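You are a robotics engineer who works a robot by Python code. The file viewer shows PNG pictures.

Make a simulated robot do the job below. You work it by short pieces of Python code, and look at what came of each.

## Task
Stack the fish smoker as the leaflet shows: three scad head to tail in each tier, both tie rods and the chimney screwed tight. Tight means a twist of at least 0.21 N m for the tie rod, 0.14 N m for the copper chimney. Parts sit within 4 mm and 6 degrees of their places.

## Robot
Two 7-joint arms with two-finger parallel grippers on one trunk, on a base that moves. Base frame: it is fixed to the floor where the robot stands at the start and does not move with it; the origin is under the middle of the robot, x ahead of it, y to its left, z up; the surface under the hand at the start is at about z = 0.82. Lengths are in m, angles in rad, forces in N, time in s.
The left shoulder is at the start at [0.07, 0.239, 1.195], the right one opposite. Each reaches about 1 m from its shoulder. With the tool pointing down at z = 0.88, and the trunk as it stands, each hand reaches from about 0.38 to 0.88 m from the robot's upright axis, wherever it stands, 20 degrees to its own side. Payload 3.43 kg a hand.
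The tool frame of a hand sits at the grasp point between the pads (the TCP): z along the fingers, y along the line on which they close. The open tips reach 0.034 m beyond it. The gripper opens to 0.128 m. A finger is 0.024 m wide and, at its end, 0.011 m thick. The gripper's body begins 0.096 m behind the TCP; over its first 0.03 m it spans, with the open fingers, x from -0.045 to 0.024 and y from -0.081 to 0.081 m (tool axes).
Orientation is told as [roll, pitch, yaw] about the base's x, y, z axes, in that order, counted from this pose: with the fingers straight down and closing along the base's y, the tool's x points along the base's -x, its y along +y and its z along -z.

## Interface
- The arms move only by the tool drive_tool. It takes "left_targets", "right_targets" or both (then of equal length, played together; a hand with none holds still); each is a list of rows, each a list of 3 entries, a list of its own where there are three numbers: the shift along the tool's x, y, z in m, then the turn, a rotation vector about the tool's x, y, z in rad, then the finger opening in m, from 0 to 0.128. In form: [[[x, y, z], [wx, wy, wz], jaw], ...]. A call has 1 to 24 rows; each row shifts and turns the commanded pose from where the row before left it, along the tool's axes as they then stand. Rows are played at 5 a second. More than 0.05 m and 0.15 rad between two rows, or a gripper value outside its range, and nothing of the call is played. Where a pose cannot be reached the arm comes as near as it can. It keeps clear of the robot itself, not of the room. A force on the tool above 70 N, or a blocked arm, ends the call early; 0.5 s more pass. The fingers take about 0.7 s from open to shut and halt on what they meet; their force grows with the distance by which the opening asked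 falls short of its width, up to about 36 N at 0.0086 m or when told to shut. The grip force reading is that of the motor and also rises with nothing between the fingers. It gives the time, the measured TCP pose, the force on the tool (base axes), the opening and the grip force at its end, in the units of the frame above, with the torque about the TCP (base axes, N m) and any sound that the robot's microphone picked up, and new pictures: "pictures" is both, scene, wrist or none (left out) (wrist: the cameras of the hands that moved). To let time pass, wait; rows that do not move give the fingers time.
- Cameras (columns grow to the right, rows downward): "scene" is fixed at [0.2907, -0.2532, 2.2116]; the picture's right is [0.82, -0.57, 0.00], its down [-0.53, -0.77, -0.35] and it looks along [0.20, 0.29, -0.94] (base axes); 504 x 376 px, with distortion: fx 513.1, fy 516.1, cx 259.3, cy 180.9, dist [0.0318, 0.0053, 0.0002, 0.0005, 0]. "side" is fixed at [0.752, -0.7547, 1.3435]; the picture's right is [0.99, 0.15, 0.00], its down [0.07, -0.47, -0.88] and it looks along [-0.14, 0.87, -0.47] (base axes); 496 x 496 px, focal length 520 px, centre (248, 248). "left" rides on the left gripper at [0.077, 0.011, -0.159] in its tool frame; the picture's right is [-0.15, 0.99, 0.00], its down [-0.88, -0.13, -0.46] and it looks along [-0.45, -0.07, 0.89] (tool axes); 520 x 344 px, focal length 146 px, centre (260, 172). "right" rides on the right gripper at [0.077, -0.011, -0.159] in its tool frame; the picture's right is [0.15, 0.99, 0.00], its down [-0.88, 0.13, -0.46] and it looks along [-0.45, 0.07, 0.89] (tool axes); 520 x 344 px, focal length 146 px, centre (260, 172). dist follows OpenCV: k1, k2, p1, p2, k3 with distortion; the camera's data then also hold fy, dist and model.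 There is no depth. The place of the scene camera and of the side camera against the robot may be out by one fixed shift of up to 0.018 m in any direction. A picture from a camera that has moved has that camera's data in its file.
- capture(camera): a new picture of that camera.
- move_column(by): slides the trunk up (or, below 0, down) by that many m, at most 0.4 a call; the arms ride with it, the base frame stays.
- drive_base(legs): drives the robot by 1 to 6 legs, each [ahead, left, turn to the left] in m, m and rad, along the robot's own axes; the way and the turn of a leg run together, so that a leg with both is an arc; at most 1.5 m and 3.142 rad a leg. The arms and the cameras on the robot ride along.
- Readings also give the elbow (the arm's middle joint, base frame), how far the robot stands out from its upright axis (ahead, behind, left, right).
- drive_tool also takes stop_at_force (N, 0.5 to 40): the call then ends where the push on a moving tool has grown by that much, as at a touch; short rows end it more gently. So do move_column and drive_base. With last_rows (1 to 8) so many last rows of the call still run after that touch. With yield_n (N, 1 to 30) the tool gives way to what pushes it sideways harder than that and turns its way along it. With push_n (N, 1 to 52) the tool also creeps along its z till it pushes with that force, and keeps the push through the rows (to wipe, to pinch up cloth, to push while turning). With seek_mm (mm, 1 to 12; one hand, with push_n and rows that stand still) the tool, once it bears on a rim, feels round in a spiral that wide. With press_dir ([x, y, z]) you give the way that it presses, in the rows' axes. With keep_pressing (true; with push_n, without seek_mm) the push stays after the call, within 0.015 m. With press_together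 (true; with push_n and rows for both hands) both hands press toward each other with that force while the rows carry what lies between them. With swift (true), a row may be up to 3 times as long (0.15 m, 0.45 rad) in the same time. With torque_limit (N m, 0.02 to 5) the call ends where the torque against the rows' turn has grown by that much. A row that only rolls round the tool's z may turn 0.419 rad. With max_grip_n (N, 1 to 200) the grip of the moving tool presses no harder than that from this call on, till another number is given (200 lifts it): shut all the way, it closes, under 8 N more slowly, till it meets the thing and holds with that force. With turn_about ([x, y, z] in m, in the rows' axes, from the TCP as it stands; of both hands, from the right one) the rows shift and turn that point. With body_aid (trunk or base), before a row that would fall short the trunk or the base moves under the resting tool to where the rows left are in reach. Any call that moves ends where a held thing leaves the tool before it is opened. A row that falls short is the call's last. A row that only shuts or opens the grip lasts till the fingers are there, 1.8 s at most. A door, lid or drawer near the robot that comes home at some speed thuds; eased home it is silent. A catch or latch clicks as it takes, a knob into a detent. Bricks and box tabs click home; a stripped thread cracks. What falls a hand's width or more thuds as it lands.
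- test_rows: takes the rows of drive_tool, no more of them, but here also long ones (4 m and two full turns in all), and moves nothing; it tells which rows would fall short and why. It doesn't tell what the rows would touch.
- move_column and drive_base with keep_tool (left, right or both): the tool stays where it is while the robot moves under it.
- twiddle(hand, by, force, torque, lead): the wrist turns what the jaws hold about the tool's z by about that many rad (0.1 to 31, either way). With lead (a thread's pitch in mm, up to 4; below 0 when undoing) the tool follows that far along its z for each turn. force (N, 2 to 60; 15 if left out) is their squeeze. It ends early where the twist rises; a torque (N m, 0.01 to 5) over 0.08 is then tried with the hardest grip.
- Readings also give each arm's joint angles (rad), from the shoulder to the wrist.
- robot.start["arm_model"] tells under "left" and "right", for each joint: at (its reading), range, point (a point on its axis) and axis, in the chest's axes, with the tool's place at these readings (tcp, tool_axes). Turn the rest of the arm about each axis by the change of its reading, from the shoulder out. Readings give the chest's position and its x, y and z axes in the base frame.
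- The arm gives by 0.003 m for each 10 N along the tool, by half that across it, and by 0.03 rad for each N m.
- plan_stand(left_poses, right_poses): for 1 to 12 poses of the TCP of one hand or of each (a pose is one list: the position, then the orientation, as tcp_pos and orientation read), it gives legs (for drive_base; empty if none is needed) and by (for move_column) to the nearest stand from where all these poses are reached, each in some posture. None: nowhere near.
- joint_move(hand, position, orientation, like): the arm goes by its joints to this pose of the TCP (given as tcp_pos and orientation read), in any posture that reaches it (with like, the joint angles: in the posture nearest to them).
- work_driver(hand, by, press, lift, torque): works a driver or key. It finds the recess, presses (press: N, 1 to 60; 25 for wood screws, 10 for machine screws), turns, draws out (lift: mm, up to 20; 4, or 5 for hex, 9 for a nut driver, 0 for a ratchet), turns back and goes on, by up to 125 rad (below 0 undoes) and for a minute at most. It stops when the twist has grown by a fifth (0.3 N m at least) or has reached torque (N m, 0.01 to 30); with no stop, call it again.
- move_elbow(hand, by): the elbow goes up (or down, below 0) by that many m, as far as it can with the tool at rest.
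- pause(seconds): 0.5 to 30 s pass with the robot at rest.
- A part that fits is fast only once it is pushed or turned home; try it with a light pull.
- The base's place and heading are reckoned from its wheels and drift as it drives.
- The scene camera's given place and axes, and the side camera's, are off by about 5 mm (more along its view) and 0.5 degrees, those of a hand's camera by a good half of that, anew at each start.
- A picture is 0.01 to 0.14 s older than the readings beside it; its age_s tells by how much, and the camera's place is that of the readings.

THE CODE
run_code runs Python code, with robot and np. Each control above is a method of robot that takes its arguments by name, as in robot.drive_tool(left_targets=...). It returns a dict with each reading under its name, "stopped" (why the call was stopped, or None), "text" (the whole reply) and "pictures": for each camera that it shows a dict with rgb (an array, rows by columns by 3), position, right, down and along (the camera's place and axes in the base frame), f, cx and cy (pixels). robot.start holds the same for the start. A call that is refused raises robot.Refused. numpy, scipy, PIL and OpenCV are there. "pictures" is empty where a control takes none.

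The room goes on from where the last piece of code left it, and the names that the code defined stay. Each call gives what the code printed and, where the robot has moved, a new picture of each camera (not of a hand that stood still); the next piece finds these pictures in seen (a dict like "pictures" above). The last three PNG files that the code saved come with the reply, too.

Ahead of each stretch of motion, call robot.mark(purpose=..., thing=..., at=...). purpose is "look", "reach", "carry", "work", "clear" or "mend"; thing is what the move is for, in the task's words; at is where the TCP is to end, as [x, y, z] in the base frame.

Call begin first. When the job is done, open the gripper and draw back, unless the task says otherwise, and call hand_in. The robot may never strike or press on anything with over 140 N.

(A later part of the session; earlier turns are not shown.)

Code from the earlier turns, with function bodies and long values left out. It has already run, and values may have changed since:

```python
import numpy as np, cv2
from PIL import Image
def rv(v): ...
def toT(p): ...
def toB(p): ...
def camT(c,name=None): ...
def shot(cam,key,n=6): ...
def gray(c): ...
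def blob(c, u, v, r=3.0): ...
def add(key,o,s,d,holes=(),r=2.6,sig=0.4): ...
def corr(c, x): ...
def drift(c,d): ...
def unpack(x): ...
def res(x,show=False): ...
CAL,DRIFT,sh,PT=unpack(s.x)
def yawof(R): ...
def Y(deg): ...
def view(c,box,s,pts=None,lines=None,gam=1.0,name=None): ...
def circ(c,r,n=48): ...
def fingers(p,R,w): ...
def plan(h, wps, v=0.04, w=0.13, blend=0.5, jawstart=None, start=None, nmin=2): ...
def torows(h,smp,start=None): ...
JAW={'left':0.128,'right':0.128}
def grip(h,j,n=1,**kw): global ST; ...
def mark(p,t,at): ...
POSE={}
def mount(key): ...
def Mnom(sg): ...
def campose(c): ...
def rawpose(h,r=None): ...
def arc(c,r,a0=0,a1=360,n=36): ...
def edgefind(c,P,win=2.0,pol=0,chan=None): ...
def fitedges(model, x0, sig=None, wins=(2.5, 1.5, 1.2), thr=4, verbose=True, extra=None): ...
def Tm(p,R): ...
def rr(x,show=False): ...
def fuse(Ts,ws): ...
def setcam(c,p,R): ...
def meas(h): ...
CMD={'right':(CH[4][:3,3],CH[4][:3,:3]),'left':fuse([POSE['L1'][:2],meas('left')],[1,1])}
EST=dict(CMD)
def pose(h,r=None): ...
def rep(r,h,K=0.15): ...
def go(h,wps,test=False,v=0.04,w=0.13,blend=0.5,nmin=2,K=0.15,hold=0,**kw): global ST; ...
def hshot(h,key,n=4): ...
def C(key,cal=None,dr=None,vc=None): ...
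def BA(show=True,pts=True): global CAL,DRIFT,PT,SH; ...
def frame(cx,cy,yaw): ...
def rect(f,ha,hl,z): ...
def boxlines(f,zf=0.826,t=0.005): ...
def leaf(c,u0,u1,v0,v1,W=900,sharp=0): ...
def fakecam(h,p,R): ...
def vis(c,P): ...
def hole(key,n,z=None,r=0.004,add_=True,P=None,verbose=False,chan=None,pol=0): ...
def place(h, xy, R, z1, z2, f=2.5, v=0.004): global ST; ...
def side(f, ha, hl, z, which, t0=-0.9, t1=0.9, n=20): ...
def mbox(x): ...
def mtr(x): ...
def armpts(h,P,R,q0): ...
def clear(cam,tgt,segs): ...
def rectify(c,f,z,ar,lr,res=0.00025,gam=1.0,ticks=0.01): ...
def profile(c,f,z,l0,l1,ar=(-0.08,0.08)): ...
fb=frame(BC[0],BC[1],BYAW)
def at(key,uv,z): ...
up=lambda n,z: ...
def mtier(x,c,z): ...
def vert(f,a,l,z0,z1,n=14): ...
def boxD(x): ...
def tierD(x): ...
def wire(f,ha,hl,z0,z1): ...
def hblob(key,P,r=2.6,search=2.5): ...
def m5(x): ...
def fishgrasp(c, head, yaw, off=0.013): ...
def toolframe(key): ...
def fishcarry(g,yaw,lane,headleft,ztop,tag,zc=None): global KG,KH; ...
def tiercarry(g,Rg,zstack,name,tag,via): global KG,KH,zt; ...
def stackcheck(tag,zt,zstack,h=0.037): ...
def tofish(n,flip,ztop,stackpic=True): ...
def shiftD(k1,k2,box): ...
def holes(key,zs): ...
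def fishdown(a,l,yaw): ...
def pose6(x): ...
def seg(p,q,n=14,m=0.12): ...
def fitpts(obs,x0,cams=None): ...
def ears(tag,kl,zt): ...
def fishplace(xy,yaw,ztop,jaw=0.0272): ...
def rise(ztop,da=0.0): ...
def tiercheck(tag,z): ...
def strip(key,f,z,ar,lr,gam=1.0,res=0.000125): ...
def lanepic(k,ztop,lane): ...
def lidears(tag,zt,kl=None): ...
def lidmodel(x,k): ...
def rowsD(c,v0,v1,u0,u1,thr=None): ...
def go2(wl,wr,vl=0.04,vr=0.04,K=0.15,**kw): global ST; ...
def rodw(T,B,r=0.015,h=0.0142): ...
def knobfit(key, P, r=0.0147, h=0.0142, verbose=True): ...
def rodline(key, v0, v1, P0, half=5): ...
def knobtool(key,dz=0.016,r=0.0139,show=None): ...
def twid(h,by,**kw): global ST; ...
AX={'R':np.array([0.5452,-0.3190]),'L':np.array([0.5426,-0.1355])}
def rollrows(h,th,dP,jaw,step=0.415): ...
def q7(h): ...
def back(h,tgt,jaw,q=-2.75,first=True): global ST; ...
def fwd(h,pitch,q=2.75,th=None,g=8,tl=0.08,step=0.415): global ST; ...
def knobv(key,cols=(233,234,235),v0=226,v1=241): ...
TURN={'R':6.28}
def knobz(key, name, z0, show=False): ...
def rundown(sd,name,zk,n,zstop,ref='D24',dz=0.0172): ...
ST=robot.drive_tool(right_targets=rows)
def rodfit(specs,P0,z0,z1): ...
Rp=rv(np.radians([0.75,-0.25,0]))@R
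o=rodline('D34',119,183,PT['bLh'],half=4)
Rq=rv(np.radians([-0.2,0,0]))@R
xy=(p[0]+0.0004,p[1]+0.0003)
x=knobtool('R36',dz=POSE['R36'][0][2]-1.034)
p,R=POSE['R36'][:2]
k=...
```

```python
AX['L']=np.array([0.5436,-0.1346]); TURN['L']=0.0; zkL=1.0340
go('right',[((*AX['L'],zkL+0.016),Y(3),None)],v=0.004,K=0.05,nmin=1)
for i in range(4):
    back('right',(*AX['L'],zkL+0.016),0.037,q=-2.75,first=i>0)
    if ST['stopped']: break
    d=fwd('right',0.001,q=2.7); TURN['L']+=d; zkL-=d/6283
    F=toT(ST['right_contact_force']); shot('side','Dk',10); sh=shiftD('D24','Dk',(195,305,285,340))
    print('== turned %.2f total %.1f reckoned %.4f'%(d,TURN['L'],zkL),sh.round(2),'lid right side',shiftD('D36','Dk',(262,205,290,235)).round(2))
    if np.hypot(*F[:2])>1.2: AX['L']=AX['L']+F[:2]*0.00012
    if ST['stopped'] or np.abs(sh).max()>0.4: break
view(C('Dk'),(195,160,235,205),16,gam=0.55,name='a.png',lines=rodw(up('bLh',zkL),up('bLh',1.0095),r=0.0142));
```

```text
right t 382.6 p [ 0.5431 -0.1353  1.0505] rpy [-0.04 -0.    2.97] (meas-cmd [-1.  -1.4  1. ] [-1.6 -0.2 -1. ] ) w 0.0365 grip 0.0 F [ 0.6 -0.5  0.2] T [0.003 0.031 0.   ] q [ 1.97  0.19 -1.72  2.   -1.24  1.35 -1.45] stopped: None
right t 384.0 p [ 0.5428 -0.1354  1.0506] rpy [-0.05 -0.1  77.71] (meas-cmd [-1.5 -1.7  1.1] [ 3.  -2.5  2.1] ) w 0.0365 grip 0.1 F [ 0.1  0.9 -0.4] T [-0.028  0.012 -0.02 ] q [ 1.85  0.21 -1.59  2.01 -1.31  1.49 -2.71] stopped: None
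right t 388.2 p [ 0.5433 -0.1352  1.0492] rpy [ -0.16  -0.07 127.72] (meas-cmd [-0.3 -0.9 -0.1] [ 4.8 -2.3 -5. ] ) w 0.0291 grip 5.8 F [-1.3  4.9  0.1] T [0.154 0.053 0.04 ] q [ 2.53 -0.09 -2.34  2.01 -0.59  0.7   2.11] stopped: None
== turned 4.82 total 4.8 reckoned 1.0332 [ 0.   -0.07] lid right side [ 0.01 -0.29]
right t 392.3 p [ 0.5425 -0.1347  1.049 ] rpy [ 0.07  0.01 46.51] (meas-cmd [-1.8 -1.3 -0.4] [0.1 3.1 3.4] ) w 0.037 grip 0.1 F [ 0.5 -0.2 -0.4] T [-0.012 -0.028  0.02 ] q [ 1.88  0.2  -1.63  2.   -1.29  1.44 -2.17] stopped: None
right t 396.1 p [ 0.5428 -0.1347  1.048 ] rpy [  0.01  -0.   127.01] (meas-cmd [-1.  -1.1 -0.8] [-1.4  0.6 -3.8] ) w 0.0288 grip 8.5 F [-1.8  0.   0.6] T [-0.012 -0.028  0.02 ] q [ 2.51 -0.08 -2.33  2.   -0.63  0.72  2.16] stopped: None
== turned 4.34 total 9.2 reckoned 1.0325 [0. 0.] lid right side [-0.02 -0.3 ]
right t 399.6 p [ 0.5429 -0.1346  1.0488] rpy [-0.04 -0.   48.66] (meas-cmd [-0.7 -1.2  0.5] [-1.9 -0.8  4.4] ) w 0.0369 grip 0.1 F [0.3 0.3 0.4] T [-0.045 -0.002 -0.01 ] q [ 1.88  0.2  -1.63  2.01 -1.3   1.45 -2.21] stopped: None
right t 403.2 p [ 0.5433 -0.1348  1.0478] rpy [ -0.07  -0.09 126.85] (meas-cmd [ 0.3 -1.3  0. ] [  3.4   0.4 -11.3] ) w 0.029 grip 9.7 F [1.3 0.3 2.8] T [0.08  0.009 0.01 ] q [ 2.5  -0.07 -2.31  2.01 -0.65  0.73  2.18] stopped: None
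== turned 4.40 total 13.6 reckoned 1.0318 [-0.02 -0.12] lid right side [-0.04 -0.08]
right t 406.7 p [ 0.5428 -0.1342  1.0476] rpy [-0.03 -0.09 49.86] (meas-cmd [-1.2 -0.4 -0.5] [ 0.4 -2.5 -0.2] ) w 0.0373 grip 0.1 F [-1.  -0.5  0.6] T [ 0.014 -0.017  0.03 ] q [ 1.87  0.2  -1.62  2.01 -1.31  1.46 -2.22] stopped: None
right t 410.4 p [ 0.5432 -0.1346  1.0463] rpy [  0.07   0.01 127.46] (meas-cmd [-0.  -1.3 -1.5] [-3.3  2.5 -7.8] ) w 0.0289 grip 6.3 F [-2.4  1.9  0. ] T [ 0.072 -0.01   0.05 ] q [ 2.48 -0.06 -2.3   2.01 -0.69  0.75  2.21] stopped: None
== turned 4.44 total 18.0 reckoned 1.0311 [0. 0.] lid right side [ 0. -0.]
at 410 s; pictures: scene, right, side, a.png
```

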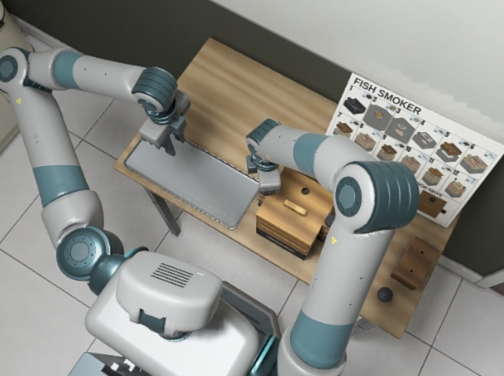

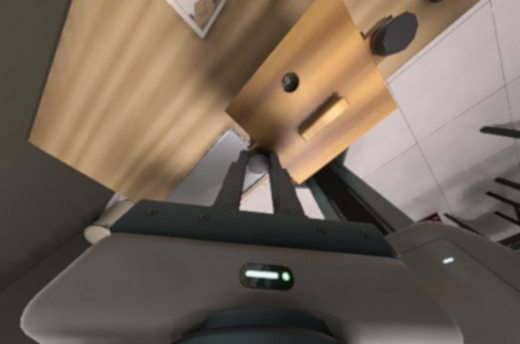

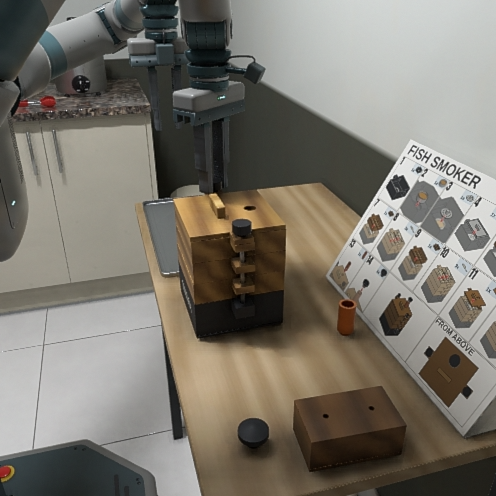

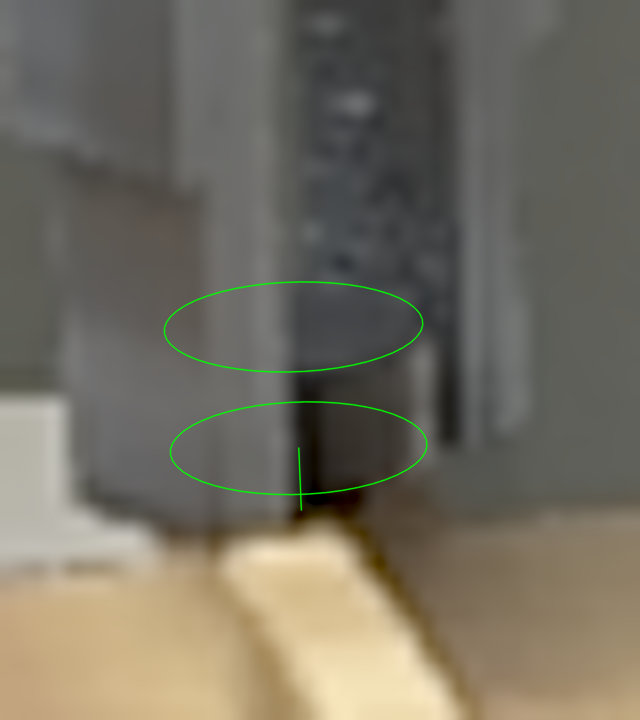

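```python
def yaw_now(h): return yawof(EST[h][1])[2]
def backby(h,tgt,jaw,th,first=True):
    global ST
    rows,c=rollrows(h,-th,np.array(tgt)-CMD[h][0],jaw)
    ST=robot.drive_tool(**{h+'_targets':([[[0,0,0],[0,0,0],jaw]] if first else [])+rows}); JAW[h]=jaw; CMD[h]=c; rep(ST,h,0.1)
def turn(h,th,step,tl,g=None,pitch=0.001,close=False,dP=(0,0,0)):
    global ST
    y0=yaw_now(h); rows,c=rollrows(h,th,np.array(dP)+[0,0,-pitch*th/2/np.pi],0.0,step)
    kw={} if g is None else dict(max_grip_n=g)
    ST=robot.drive_tool(**{h+'_targets':([[[0,0,0],[0,0,0],0.0]] if close else [])+rows},torque_limit=tl,**kw); JAW[h]=0.0; CMD[h]=c; rep(ST,h,0.1)
    if ST['stopped']:
        ms=[meas(h) for _ in range(3)]; CMD[h]=EST[h]=fuse(ms,[1,1,1])
    d=np.radians((y0-yaw_now(h)+20)%360-20); print('== rolled %.2f  Tz %.3f'%(d,ST[h+'_torque'][2])); return d
def still(tag='k'):
    shot('side','D'+tag,10); print('firebox',shiftD('D24','D'+tag,(195,305,285,340)).round(2),shiftD('D24','D'+tag,(180,275,200,335)).round(2),'lid right',shiftD('D36','D'+tag,(262,205,290,235)).round(2),'lid left',shiftD('D36','D'+tag,(174,194,198,215)).round(2))
TURN['L']=20.1; zkL=1.0306
backby('right',(*AX['L'],zkL+0.016),0.037,np.radians(283))
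TURN['L']+=turn('right',3.6,0.21,0.08,g=16,close=True)
still()
```

```text
right t 413.6 p [ 0.5431 -0.1344  1.0461] rpy [ 0.08  0.05 50.47] (meas-cmd [ 0.  -1.4 -1. ] [-0.4  3.5 -5.8] ) w 0.0374 grip 0.0 F [0.  1.1 0.2] T [-0.018  0.008 -0.04 ] q [ 1.86  0.2  -1.62  2.01 -1.31  1.46 -2.23] stopped: None
right t 419.0 p [ 0.5428 -0.1346  1.0454] rpy [  -0.09    0.06 -155.74] (meas-cmd [-0.5 -1.4 -1.1] [ 2.9 -1.1 -2.6] ) w 0.0288 grip 13.6 F [0.3 2.5 0.3] T [-0.041 -0.069  0.07 ] q [ 2.25  0.1  -2.05  2.01 -1.03  1.    1.16] stopped: None
== rolled 3.60  Tz 0.070
firebox [-0.01 -0.02] [-0.07  0.04] lid right [-0.01 -0.07] lid left [-0.    0.02]
at 419 s; pictures: scene, right, side
```

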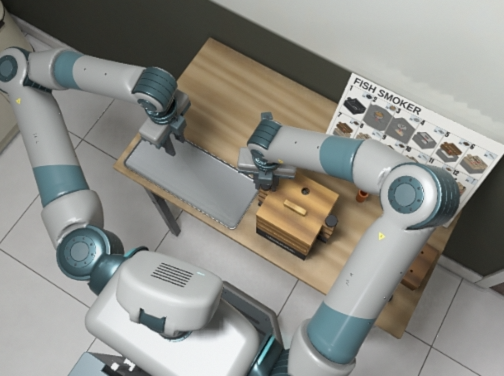

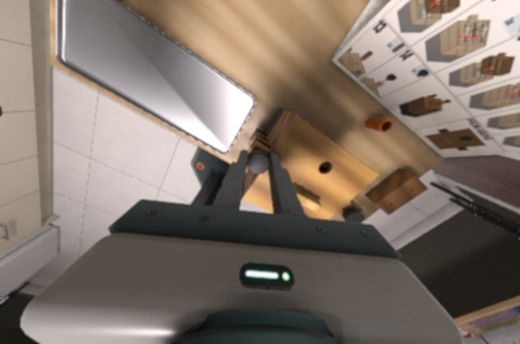

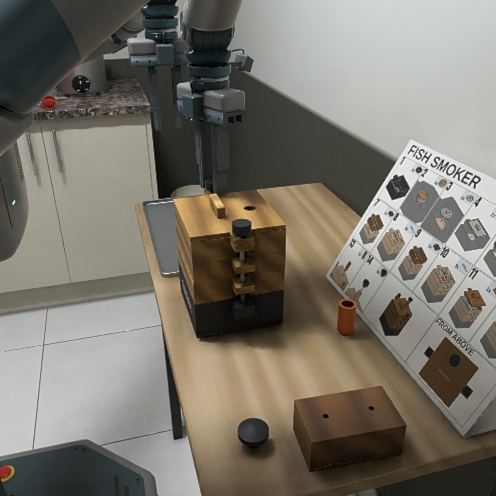

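```python
AX['L']=AX['L']+[0,0.0003]; zkL=1.0301
backby('right',(*AX['L'],zkL+0.016),0.037,3.6)
TURN['L']+=turn('right',2.3,0.1,0.13,g=200,close=True)
still(); print(TURN)
```

```text
right t 421.8 p [ 0.5433 -0.1333  1.0459] rpy [ 0.1   0.04 50.52] (meas-cmd [ 0.3  0.3 -0.3] [-0.1  3.4 -2.3] ) w 0.0369 grip 0.2 F [ 0.3 -0.3  0.1] T [0.006 0.063 0.02 ] q [ 1.85  0.2  -1.62  2.   -1.31  1.46 -2.24] stopped: None
right t 427.2 p [ 0.5438 -0.1353  1.0455] rpy [ -0.02  -0.25 -23.86] (meas-cmd [ 0.7 -1.9 -0.2] [  -4.3   -3.1 1000.8] ) w 0.0284 grip 36.1 F [ 2.3 -0.  -0.2] T [ 0.025 -0.043 -0.1  ] q [ 1.96  0.19 -1.73  2.01 -1.26  1.35 -0.97] stopped: stopped in row 16 (right hand): the torque grew by the amount asked; the commanded pose is now the measured one
   ['stopped in row 16 (right hand): the torque grew by the amount asked; the commanded pose is now the measured one']
== rolled 1.30  Tz -0.100
firebox [-0.01  0.1 ] [0.   0.57] lid right [-0.01 -0.08] lid left [0.01 0.31]
{'R': 24.323, 'L': np.float64(24.997270288616804)}
at 427 s; pictures: scene, right, side
```

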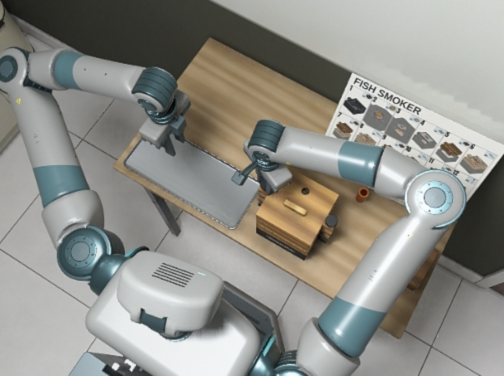

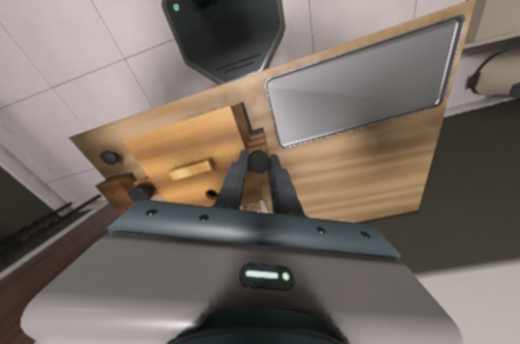

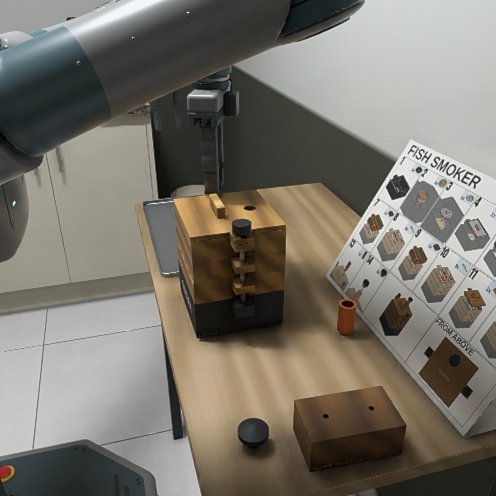

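```python
def creep(h,sd,target,dth=0.25,nmax=10,pitch=0.001,step=0.125,slow=0.12):
    T=0
    for i in range(nmax):
        d=turn(h,dth if T<target-0.07 else slow,step,0.5,pitch=pitch); TURN[sd]+=d
        T=ST[h+'_torque'][2]
        shot('side','Dk',6); sh=shiftD('D24','Dk',(195,305,285,340)); print('   total %.2f firebox'%TURN[sd],sh.round(2))
        if T>=target or ST['stopped'] or abs(sh[0])>0.25 or abs(sh[1])>0.4: break
    return T
creep('right','L',0.2,nmax=4)
view(C('Dk'),(172,165,298,345),6,gam=0.65,name='a.png');
```

```text
right t 428.1 p [ 0.5436 -0.1356  1.0457] rpy [  0.02  -0.25 -37.91] (meas-cmd [-0.4 -0.7  0.4] [-0.7  0.5  9.7] ) w 0.0284 grip 36.2 F [ 3.7 -1.4  2.7] T [-0.034 -0.029  0.09 ] q [ 1.99  0.18 -1.76  2.01 -1.24  1.31 -0.74] stopped: None
== rolled 0.25  Tz 0.090
   total 25.24 firebox [-0.01  0.01]
right t 429.1 p [ 0.5435 -0.1355  1.0456] rpy [  0.03  -0.21 -52.21] (meas-cmd [-0.5 -0.4  0.2] [-0.8  2.3  8.4] ) w 0.0284 grip 36.1 F [-0.4 -3.3 -0.7] T [ 0.032 -0.101  0.12 ] q [ 2.01  0.18 -1.78  2.01 -1.22  1.29 -0.5 ] stopped: None
== rolled 0.25  Tz 0.120
   total 25.49 firebox [0.02 0.07]
right t 430.0 p [ 0.5431 -0.1355  1.0457] rpy [  0.05  -0.21 -66.34] (meas-cmd [-1.1 -0.2  0.5] [-1.6  2.5 13.8] ) w 0.0284 grip 36.0 F [-1.7 -4.4 -0.6] T [ 0.091 -0.018  0.15 ] q [ 2.03  0.18 -1.8   2.   -1.21  1.27 -0.27] stopped: None
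== rolled 0.25  Tz 0.150
   total 25.74 firebox [-0.01  0.03]
right t 430.6 p [ 0.5432 -0.1351  1.0454] rpy [  0.05  -0.18 -73.12] (meas-cmd [-0.8  0.5 -0.2] [-0.7  3.2 14.3] ) w 0.0284 grip 36.0 F [-2.  -4.9 -0.4] T [ 0.026 -0.066  0.18 ] q [ 2.05  0.17 -1.83  2.   -1.2   1.24 -0.16] stopped: None
== rolled 0.12  Tz 0.180
   total 25.86 firebox [-0.01  0.  ]
at 431 s; pictures: scene, right, side, a.png
```

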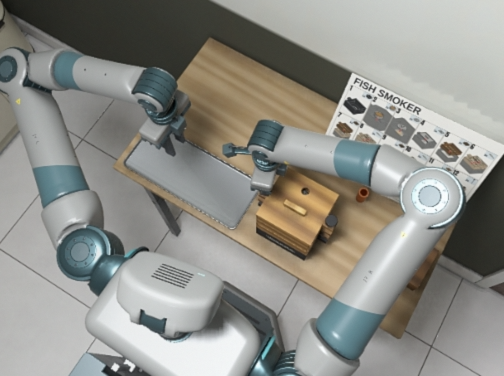

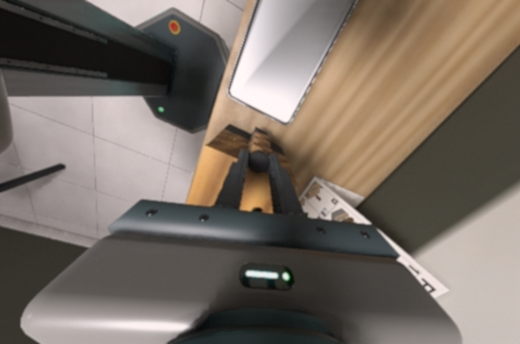

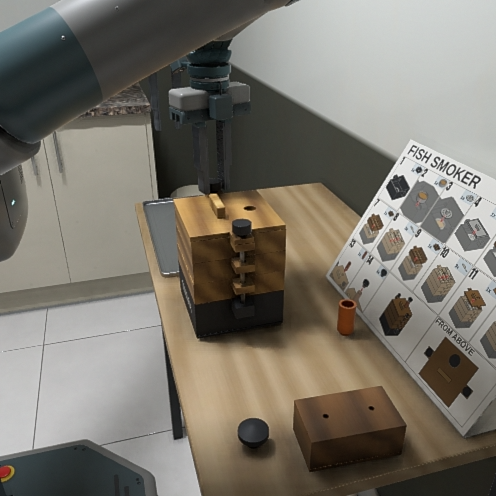

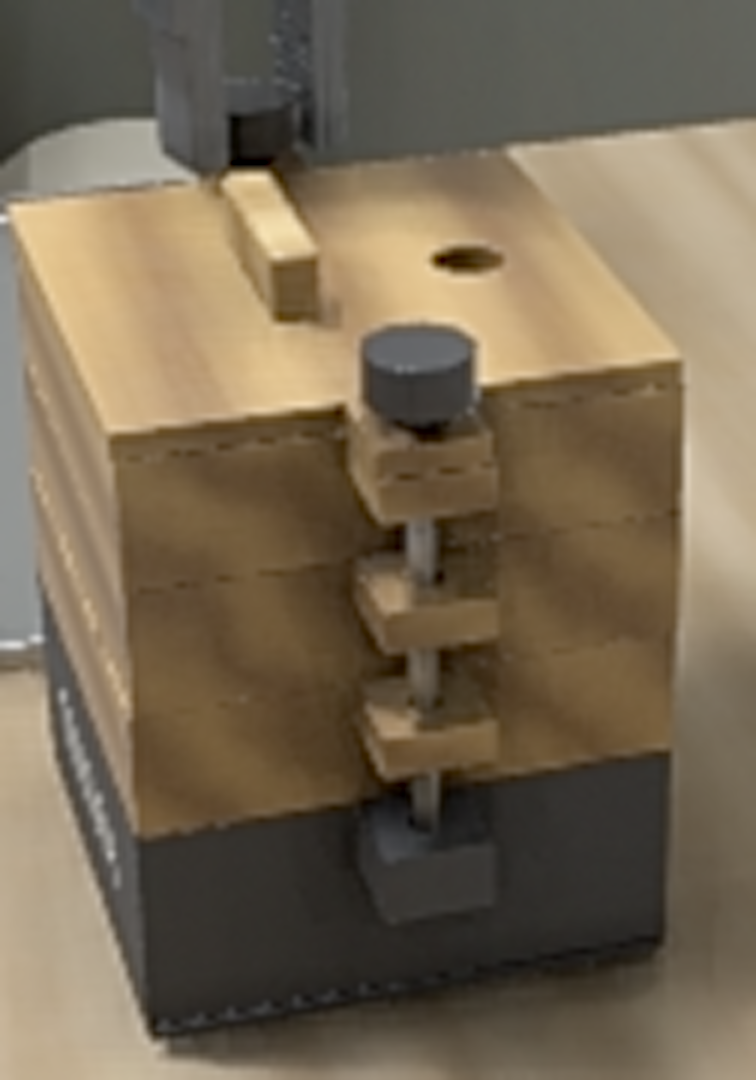

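```python
def creep(h,sd,target,slope=0.12,nmax=6,pitch=0.001,dmax=0.4):
    T=max(ST[h+'_torque'][2],0)
    for i in range(nmax):
        F=toT(ST[h+'_contact_force']); dP=np.r_[F[:2]*0.00011,0] if np.hypot(*F[:2])>1.5 else np.zeros(3)
        th=float(np.clip((target-T)/slope*0.8,0.12,dmax))
        d=turn(h,th,0.1,0.5,pitch=pitch,dP=dP); TURN[sd]+=d
        T=ST[h+'_torque'][2]
        shot('side','Dk',6); sh=shiftD('D24','Dk',(195,305,285,340)); print('   total %.2f firebox'%TURN[sd],sh.round(2),[l for l in ST['text'].split('\n') if 'sound' in l or 'hear' in l])
        if T>=target or ST['stopped'] or abs(sh[0])>0.25 or abs(sh[1])>0.4: break
    return T
creep('right','L',0.28,nmax=4)
view(C('Dk'),(172,165,298,345),6,gam=0.65,name='a.png');
```

```text
right t 431.8 p [ 0.543  -0.1359  1.0452] rpy [  0.07  -0.17 -96.18] (meas-cmd [-0.6 -0.1 -0.5] [-1.1  4.2  6.5] ) w 0.0284 grip 35.8 F [-0.4 -2.   0.8] T [-0.138  0.158  0.14 ] q [ 2.1   0.16 -1.88  2.01 -1.16  1.19  0.22] stopped: None
== rolled 0.40  Tz 0.140
   total 26.26 firebox [0. 0.] []
right t 433.1 p [ 0.5428 -0.136   1.0448] rpy [   0.1    -0.09 -119.06] (meas-cmd [-0.7  0.2 -1. ] [0.7 3.7 6.3] ) w 0.0284 grip 35.6 F [-3.7  0.3  0.1] T [-0.164  0.224  0.26 ] q [ 2.15  0.14 -1.93  2.01 -1.12  1.13  0.59] stopped: None
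== rolled 0.40  Tz 0.260
   total 26.66 firebox [-0.01  0.  ] []
right t 433.8 p [ 0.5421 -0.1356  1.0451] rpy [   0.1    -0.06 -126.46] (meas-cmd [-1.2  0.9 -0.3] [ 1.3  2.9 13.5] ) w 0.0284 grip 36.0 F [-2.1  0.7 -0.1] T [-0.2    0.142  0.17 ] q [ 2.16  0.14 -1.95  2.01 -1.11  1.11  0.71] stopped: None
== rolled 0.13  Tz 0.170
   total 26.79 firebox [0. 0.] []
right t 435.1 p [ 0.5421 -0.1354  1.0453] rpy [   0.08    0.01 -149.52] (meas-cmd [-0.4  1.   0.4] [2.5 2.3 6. ] ) w 0.0284 grip 36.1 F [-2.9  1.8  0.2] T [-0.329 -0.053  0.25 ] q [ 2.22  0.11 -2.01  2.01 -1.06  1.03  1.07] stopped: None
== rolled 0.40  Tz 0.250
   total 27.19 firebox [0. 0.] []
at 435 s; pictures: scene, right, side, a.png
```

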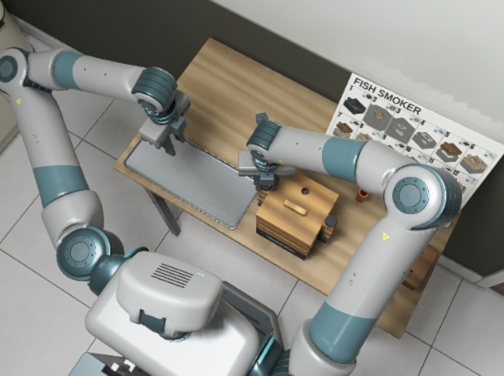

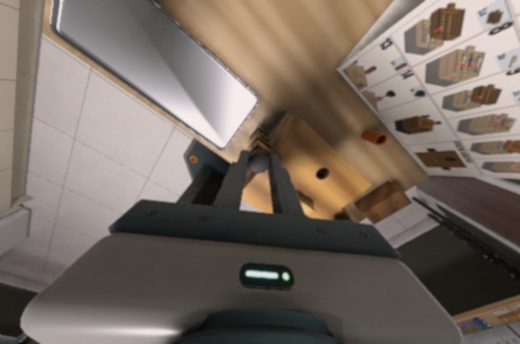

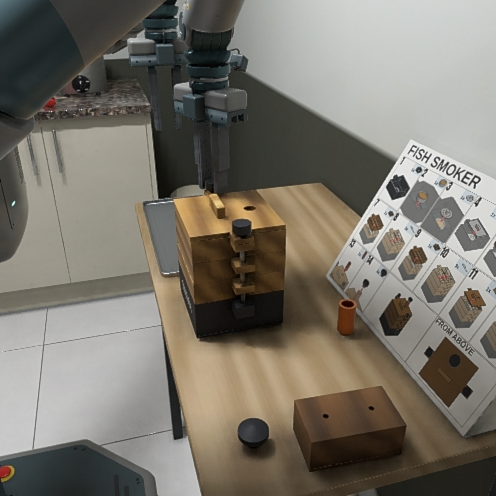

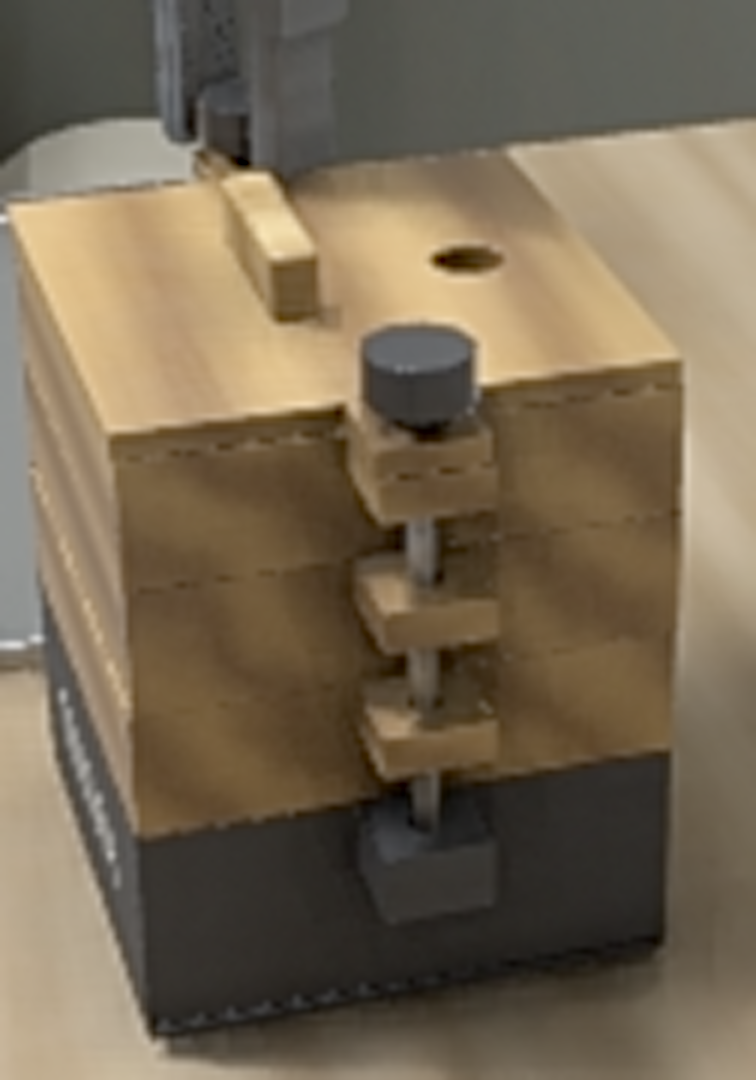

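```python
r=robot.capture(camera='side'); print([k for k in r]); print(r['text'][:600])
if 'right_torque' in r:
    Ts=np.array([robot.capture(camera='side')['right_torque'] for _ in range(20)]); print(Ts.mean(0),Ts.std(0))
else:
    r=robot.pause(seconds=0.5); print(r['text'])
```

```text
['stopped', 'text', 'taken', 'pictures']
taken
time_s: 435.6
left_tcp_pos: [0.416, 0.2914, 1.0991]
left_orientation: [-0.001, -0.001, -1.147]
left_contact_force: [-1.7, 0.1, -0.3]
left_mean force: [0.4, 0.0, 0.14]
left_torque: [-0.03, 0.01, 0.01]
left_width: 0.0304
left_finger_force: 0.0
left_joint angles: [1.73, 1.033, -1.244, 2.374, 1.967, -1.824, -0.152]
left_elbow: [0.2145, 0.5451, 1.2415]
right_tcp_pos: [0.5501, 0.0921, 1.0462]
right_orientation: [0.0, 0.001, -2.202]
right_contact_force: [-4.0, 0.5, 0.3]
right_mean force: [-2.72, 0.0, -0.33]
right_torque: [-0.33, -0.09, 0.13]
right_width: 0.0284
right_finger_force: 35.9
right_joint angles: [2.225, 0.112, -2.012, 2.012, -1.056, 1.033, 1.079]
right_elbow: [0.6519, -0.1959, 1.4391]
trunk travel left (down, up): [-0.672, 0.268]
robot x, y, heading: [0.1621, -0.1252, 0.41]
stands out: [0.525, 0.299, 0.669, 0.336]
chest position: [0.1664, -0.1212, 1.1918]
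chest axes: [[0.9174, 0.398, -0.0032], [-0.398, 0.9174, -0.0017], [0.0023, 0.0029, 1.0]]
at 436 s; pictures: scene, side
```

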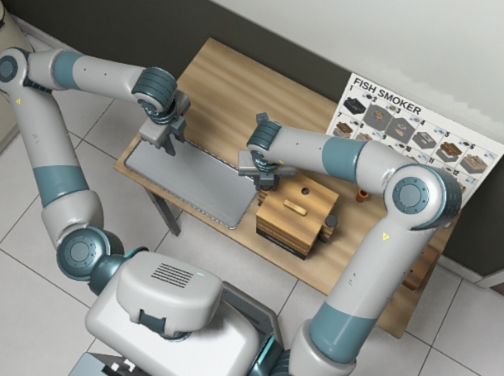

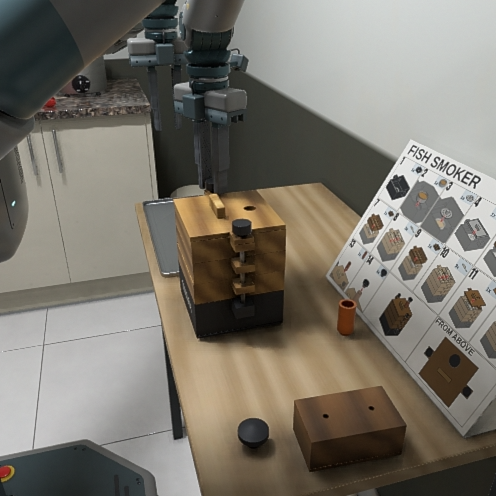

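```python
ST=r
AX['L']=np.array([0.5428,-0.1352]); zkL=1.0296
backby('right',(*AX['L'],zkL+0.016),0.037,np.radians(170))
print('baseline',ST['right_torque'])
TURN['L']+=turn('right',2.3,0.1,0.33,g=200,close=True)
print([l for l in ST['text'].split('\n') if not l.startswith(('left','right','chest','trunk','robot','stands'))])
still(); print(TURN)
view(C('Dk'),(172,165,298,345),6,gam=0.65,name='a.png');
```

```text
right t 438.3 p [ 0.5423 -0.1348  1.0462] rpy [-0.15 -0.09 20.41] (meas-cmd [-1.   0.9  1.2] [ 0.4 -1.4  2.3] ) w 0.0374 grip 0.1 F [-0.2 -0.2  0.1] T [-0.008 -0.018  0.04 ] q [ 1.89  0.2  -1.65  2.01 -1.29  1.43 -1.72] stopped: None
baseline [0.0, -0.02, 0.04]
right t 439.8 p [ 0.544  -0.1341  1.046 ] rpy [-0.   -0.27 13.14] (meas-cmd [1.3 1.  0.7] [  -5.3   -0.5 2174. ] ) w 0.0282 grip 35.8 F [ 0.1  1.6 -0.2] T [ 0.073 -0.184 -0.19 ] q [ 1.9   0.2  -1.66  2.01 -1.3   1.42 -1.59] stopped: stopped in row 4 (right hand): the torque grew by the amount asked; the commanded pose is now the measured one
   ['stopped in row 4 (right hand): the torque grew by the amount asked; the commanded pose is now the measured one']
== rolled 0.13  Tz -0.190
['time_s: 439.8', 'stopped in row 4 (right hand): the torque grew by the amount asked; the commanded pose is now the measured one']
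firebox [-0.01 -0.13] [0.01 0.58] lid right [-0.01 -0.04] lid left [-0.    0.01]
{'R': 24.323, 'L': np.float64(27.31729735879192)}
at 440 s; pictures: scene, right, side, a.png
```

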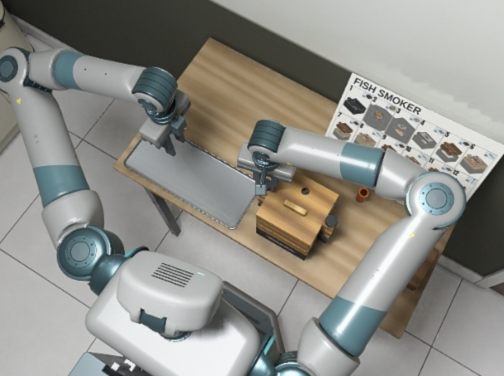

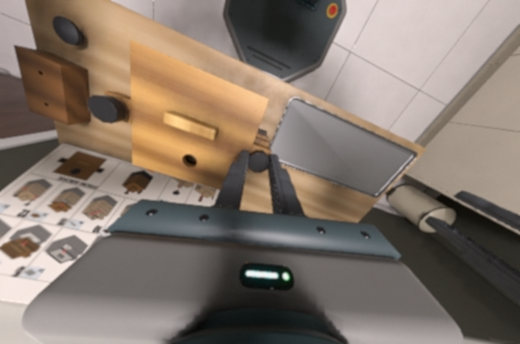

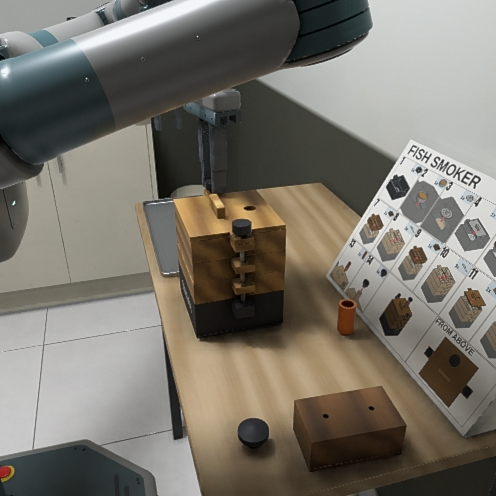

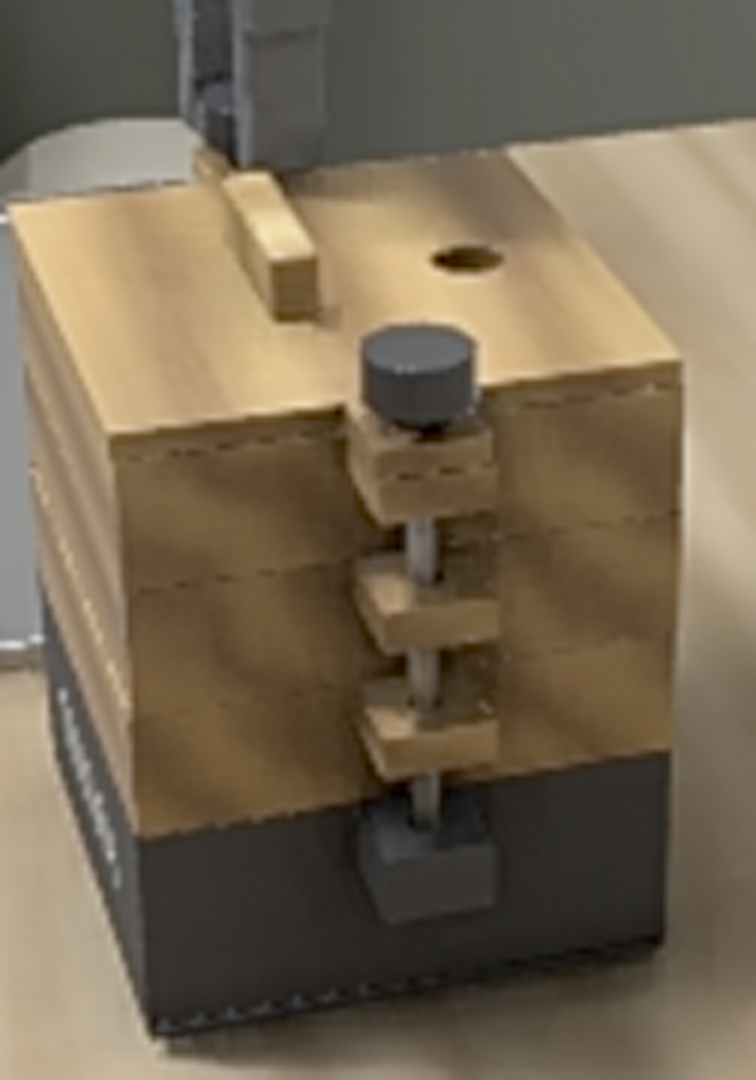

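```python
TURN['L']+=turn('right',0.16,0.08,0.75)
print([l for l in ST['text'].split('\n') if not l.startswith(('left','right','chest','trunk','robot','stands'))])
p,R=CMD['right']
mark('clear','tie rod',(p[0],p[1],1.085))
grip('right',0.042)
mark('reach','tie rod',(*AX['R'],1.046))
go('right',[((p[0],p[1],1.088),R,None),((*AX['R'],1.088),Y(40),None),((*AX['R'],1.0462),Y(45),None)],v=0.028,hold=1)
hshot('right','R37',8); shot('side','D37',10)
x=knobtool('R37',dz=POSE['R37'][0][2]-1.030)
p,R=POSE['R37'][:2]; print('axis by hand cam',p+R@[x[0],x[1],0.023],'CMD',CMD['right'][0],'EST',p)
```

```text
right t 440.6 p [ 0.5438 -0.1344  1.0458] rpy [-0.01 -0.21  4.91] (meas-cmd [-0.3 -0.8 -0.4] [-2.1  1.9 32.7] ) w 0.0284 grip 35.8 F [-0.3 -1.1  0. ] T [0.045 0.002 0.64 ] q [ 1.91  0.2  -1.66  2.01 -1.29  1.41 -1.47] stopped: None
== rolled 0.14  Tz 0.640
['time_s: 440.6']
right t 441.1 p [ 0.5437 -0.1346  1.0464] rpy [-0.01 -0.2   4.58] (meas-cmd [-0.4 -1.   0.8] [-1.6  2.  14.7] ) w 0.0422 grip 0.0 F [-0.  -0.3  0.4] T [-0.002  0.045  0.01 ] q [ 1.91  0.2  -1.66  2.01 -1.29  1.41 -1.46] stopped: None
right t 444.6 p [ 0.5461 -0.3185  1.0466] rpy [ 0.13  0.19 45.2 ] (meas-cmd [1.2 0.4 0.8] [-1.3  7.9  7. ] ) w 0.0422 grip 0.0 F [ 0.   0.1 -0.6] T [0.012 0.028 0.01 ] q [ 1.83  0.66 -1.59  2.25 -1.31  1.55 -2.35] stopped: None
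fit [-0.001   0.0004  0.0001] sd [0.0001 0.0002 0.0001]
axis by hand cam [ 0.5464 -0.3175  1.0236] CMD [ 0.5456 -0.3187  1.0463] EST [ 0.5461 -0.3185  1.0466]
at 445 s; pictures: scene, right, side
```

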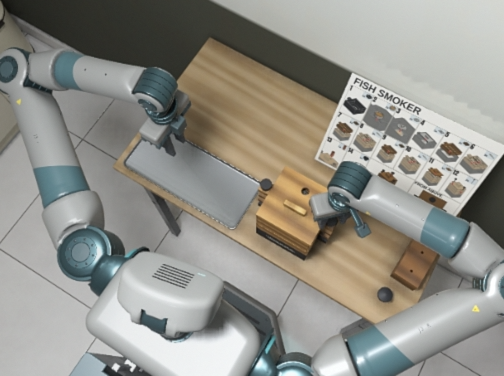

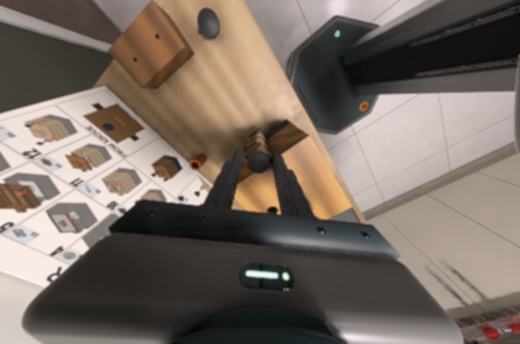

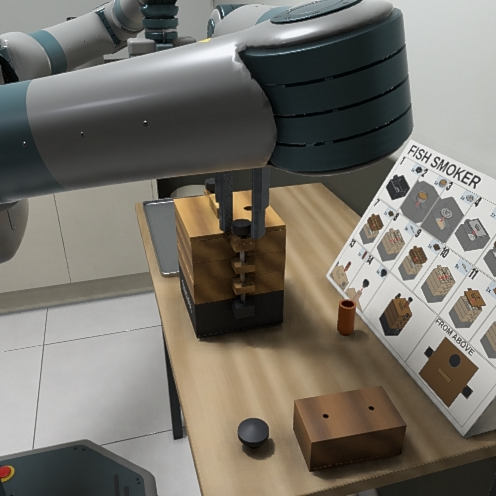

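```python
mark('work','tie rod',(*AX['R'],1.0455))
TURN['R']=24.53
TURN['R']+=turn('right',2.45,0.15,0.33,g=200,close=True,dP=(0,0.0003,0))
still(); print(TURN)
view(C('Dk'),(172,165,298,345),6,gam=0.65,name='a.png');
```

```text
right t 449.2 p [ 0.5458 -0.3186  1.0463] rpy [ -0.13   0.01 -95.1 ] (meas-cmd [ 0.3 -0.4  0.8] [1.2 2.2 7.6] ) w 0.0282 grip 35.9 F [-3.3 -1.8  0.2] T [ 0.042 -0.029  0.15 ] q [ 2.01  0.65 -1.82  2.26 -1.28  1.37  0.05] stopped: None
== rolled 2.45  Tz 0.150
firebox [-0.02  0.15] [-0.01  0.16] lid right [-0.   -0.07] lid left [0.01 0.12]
{'R': np.float64(26.978647184655422), 'L': np.float64(27.460930397195394)}
at 449 s; pictures: scene, right, side, a.png
```

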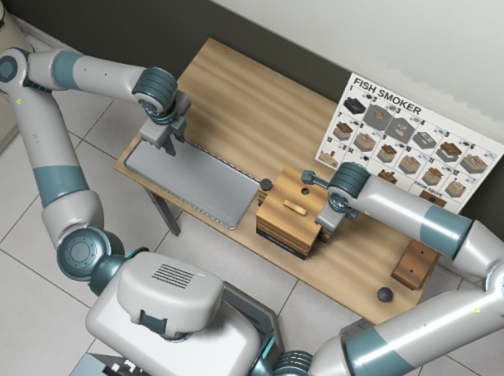

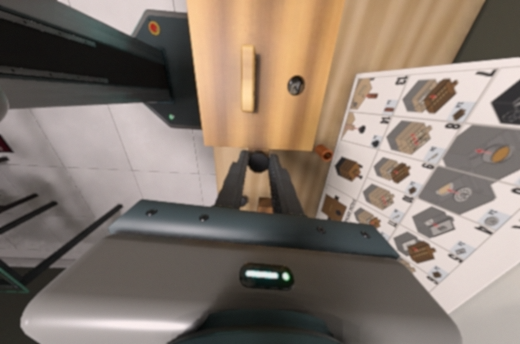

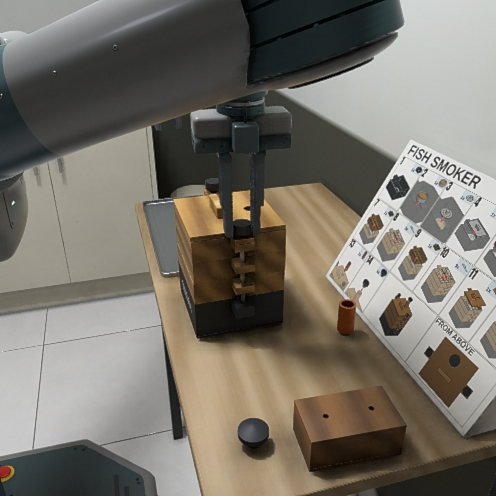

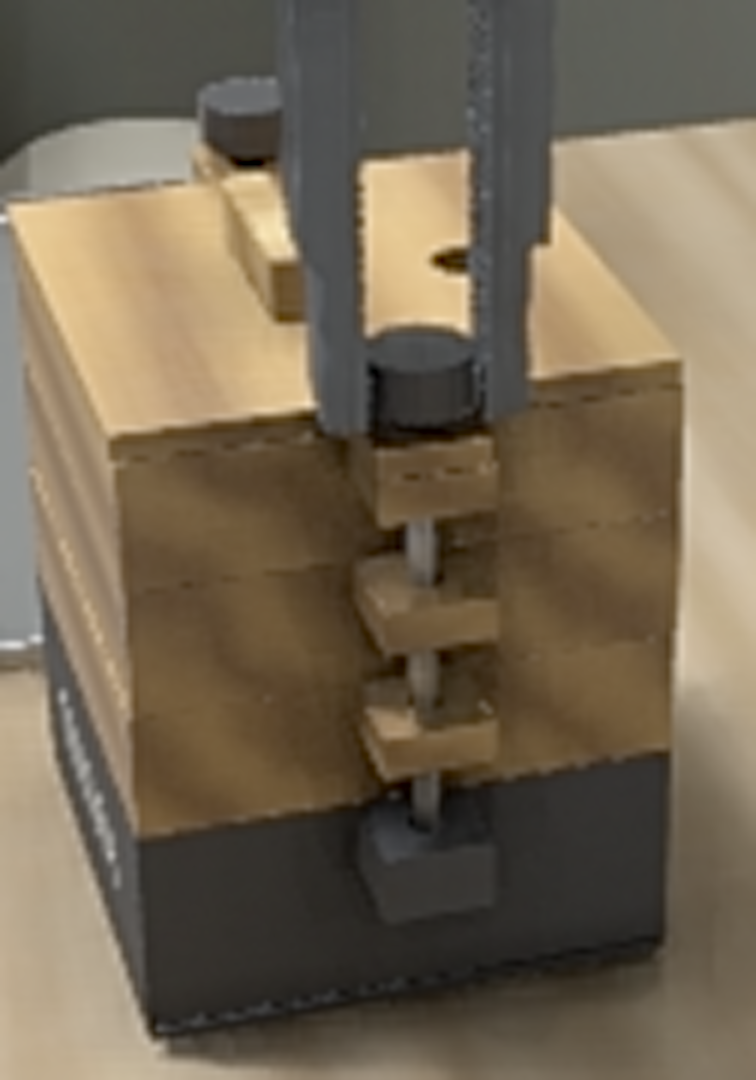

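```python
def finish(h,sd,target,k=5.0,dmax=0.09,nmax=12,pitch=0.001,ref='D24'):
    T=max(ST[h+'_torque'][2],0)
    for i in range(nmax):
        F=toT(ST[h+'_contact_force']); dP=np.r_[F[:2]*0.0001,0] if np.hypot(*F[:2])>2 else np.zeros(3)
        th=float(np.clip((target+0.12-T)/k,0.025,dmax))
        TURN[sd]+=turn(h,th,th,0.6,pitch=pitch,dP=dP)
        T=ST[h+'_torque'][2]
        shot('side','Dk',4); sh=shiftD(ref,'Dk',(195,305,285,340)); print('   total %.2f firebox'%TURN[sd],sh.round(2))
        ex=[l for l in ST['text'].split('\n') if not l.startswith(('left','right','chest','trunk','robot','stands','time'))]
        if T>=target or ex or abs(sh[0])>0.25 or abs(sh[1])>0.4: break
    return T
finish('right','R',0.48,nmax=9)
```

```text
right t 449.9 p [ 0.5458 -0.3186  1.0465] rpy [  -0.14    0.04 -100.05] (meas-cmd [ 0.9 -0.1  1. ] [ 2.3  1.7 13.1] ) w 0.0282 grip 35.9 F [-2.6 -1.3  0.5] T [-0.085 -0.094  0.24 ] q [ 2.02  0.65 -1.82  2.26 -1.28  1.37  0.13] stopped: None
== rolled 0.09  Tz 0.240
   total 27.07 firebox [-0.04 -0.26]
right t 450.5 p [ 0.5455 -0.3186  1.0466] rpy [  -0.14    0.06 -104.2 ] (meas-cmd [0.6 0.3 1. ] [2.8 1.  9.8] ) w 0.0282 grip 35.5 F [-1.8 -0.1  0.6] T [ 0.093 -0.062  0.21 ] q [ 2.02  0.64 -1.83  2.26 -1.28  1.36  0.21] stopped: None
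== rolled 0.07  Tz 0.210
   total 27.14 firebox [0.   0.14]
right t 451.1 p [ 0.5454 -0.3187  1.0464] rpy [  -0.11    0.01 -108.54] (meas-cmd [0.4 0.  0.5] [ 0.6  0.1 12.3] ) w 0.0282 grip 36.1 F [-0.5  0.1 -0.4] T [-0.039  0.061  0.26 ] q [ 2.03  0.64 -1.83  2.26 -1.27  1.36  0.28] stopped: None
== rolled 0.08  Tz 0.260
   total 27.21 firebox [-0.01 -0.01]
right t 451.8 p [ 0.5457 -0.3184  1.0467] rpy [  -0.13    0.01 -112.43] (meas-cmd [0.9 0.5 1. ] [ 1.2  0.7 10. ] ) w 0.0282 grip 35.8 F [-2.6 -0.3  0.7] T [ 0.068 -0.095  0.23 ] q [ 2.03  0.64 -1.84  2.26 -1.27  1.36  0.35] stopped: None
== rolled 0.07  Tz 0.230
   total 27.28 firebox [ 0.   -0.01]
right t 452.4 p [ 0.5456 -0.3186  1.0466] rpy [  -0.14    0.02 -116.66] (meas-cmd [1.  0.1 0.6] [1.7 0.3 8.3] ) w 0.0282 grip 35.5 F [-1.7 -0.  -0.8] T [0.029 0.042 0.21 ] q [ 2.04  0.64 -1.84  2.26 -1.27  1.35  0.42] stopped: None
== rolled 0.07  Tz 0.210
   total 27.36 firebox [-0.  0.]
right t 453.0 p [ 0.5458 -0.3188  1.0465] rpy [  -0.12   -0.01 -120.99] (meas-cmd [ 1.2 -0.3  0.3] [ 0.4 -0.  11.4] ) w 0.0282 grip 35.4 F [-1.4 -1.6 -0.4] T [ 0.05  -0.011  0.24 ] q [ 2.04  0.64 -1.85  2.26 -1.27  1.35  0.5 ] stopped: None
== rolled 0.08  Tz 0.240
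   total 27.43 firebox [ 0. -0.]
right t 453.7 p [ 0.5455 -0.3183  1.0466] rpy [  -0.18   -0.02 -125.17] (meas-cmd [0.8 1.1 0.5] [1.6 2.  7.5] ) w 0.0282 grip 36.2 F [-1.2  1.3  0.1] T [-0.055  0.024  0.26 ] q [ 2.06  0.64 -1.87  2.26 -1.26  1.33  0.56] stopped: None
== rolled 0.07  Tz 0.260
   total 27.50 firebox [-0.03 -0.07]
right t 454.2 p [ 0.5457 -0.3186  1.0467] rpy [  -0.16   -0.09 -128.93] (meas-cmd [0.9 0.3 0.6] [-1.   2.2 10.5] ) w 0.0282 grip 36.2 F [-1.9  0.2  1.1] T [-0.075 -0.022  0.31 ] q [ 2.06  0.64 -1.87  2.26 -1.26  1.33  0.63] stopped: None
== rolled 0.07  Tz 0.310
   total 27.57 firebox [-0.01 -0.04]
right t 454.9 p [ 0.5455 -0.3187  1.0464] rpy [  -0.09   -0.11 -132.37] (meas-cmd [ 0.3  0.1 -0.1] [-2.3  0.5  4.4] ) w 0.0282 grip 36.1 F [-1.   0.1  0.6] T [ 0.087 -0.027  0.3  ] q [ 2.07  0.63 -1.88  2.26 -1.26  1.32  0.69] stopped: None
== rolled 0.06  Tz 0.300
   total 27.63 firebox [-0.01 -0.12]
at 455 s; pictures: scene, right, side
```

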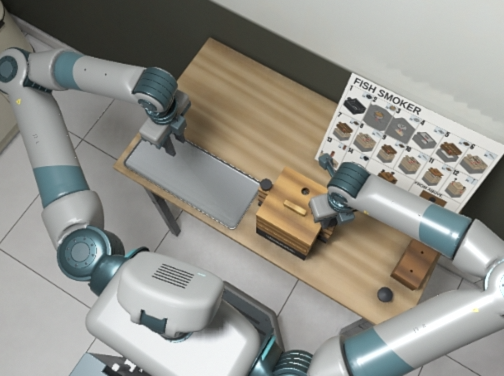

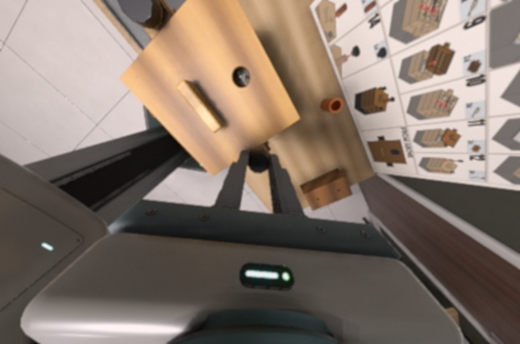

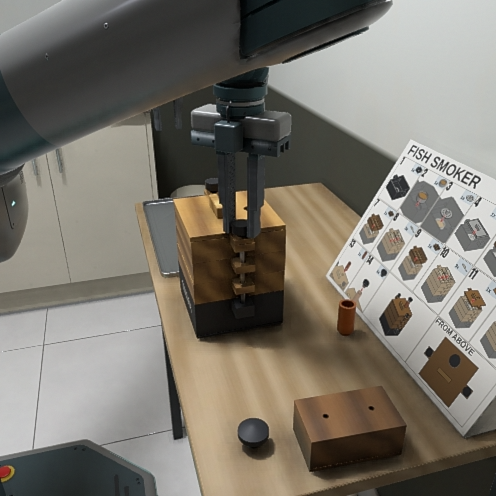

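```python
TURN['R']+=turn('right',0.84,0.035,0.2)
print([l for l in ST['text'].split('\n') if not l.startswith(('left','right','chest','trunk','robot','stands'))])
still(); print(TURN)
view(C('Dk'),(172,165,298,345),6,gam=0.65,name='a.png');
```

```text
right t 456.8 p [ 0.5463 -0.3188  1.0468] rpy [  -0.23   -0.32 -144.24] (meas-cmd [ 0.9 -0.1  0.5] [  2.2   4.2 634.5] ) w 0.0286 grip 35.9 F [-1.3 -0.1 -0.9] T [-0.013 -0.005 -0.22 ] q [ 2.08  0.63 -1.89  2.25 -1.25  1.32  0.89] stopped: stopped in row 8 (right hand): the torque grew by the amount asked; the commanded pose is now the measured one
   ['stopped in row 8 (right hand): the torque grew by the amount asked; the commanded pose is now the measured one']
== rolled 0.21  Tz -0.220
['time_s: 456.8', 'stopped in row 8 (right hand): the torque grew by the amount asked; the commanded pose is now the measured one']
firebox [0. 0.] [-0.08  0.14] lid right [-0.01 -0.05] lid left [-0.    0.06]
{'R': np.float64(27.836431628447343), 'L': np.float64(27.460930397195394)}
at 457 s; pictures: scene, right, side, a.png
```

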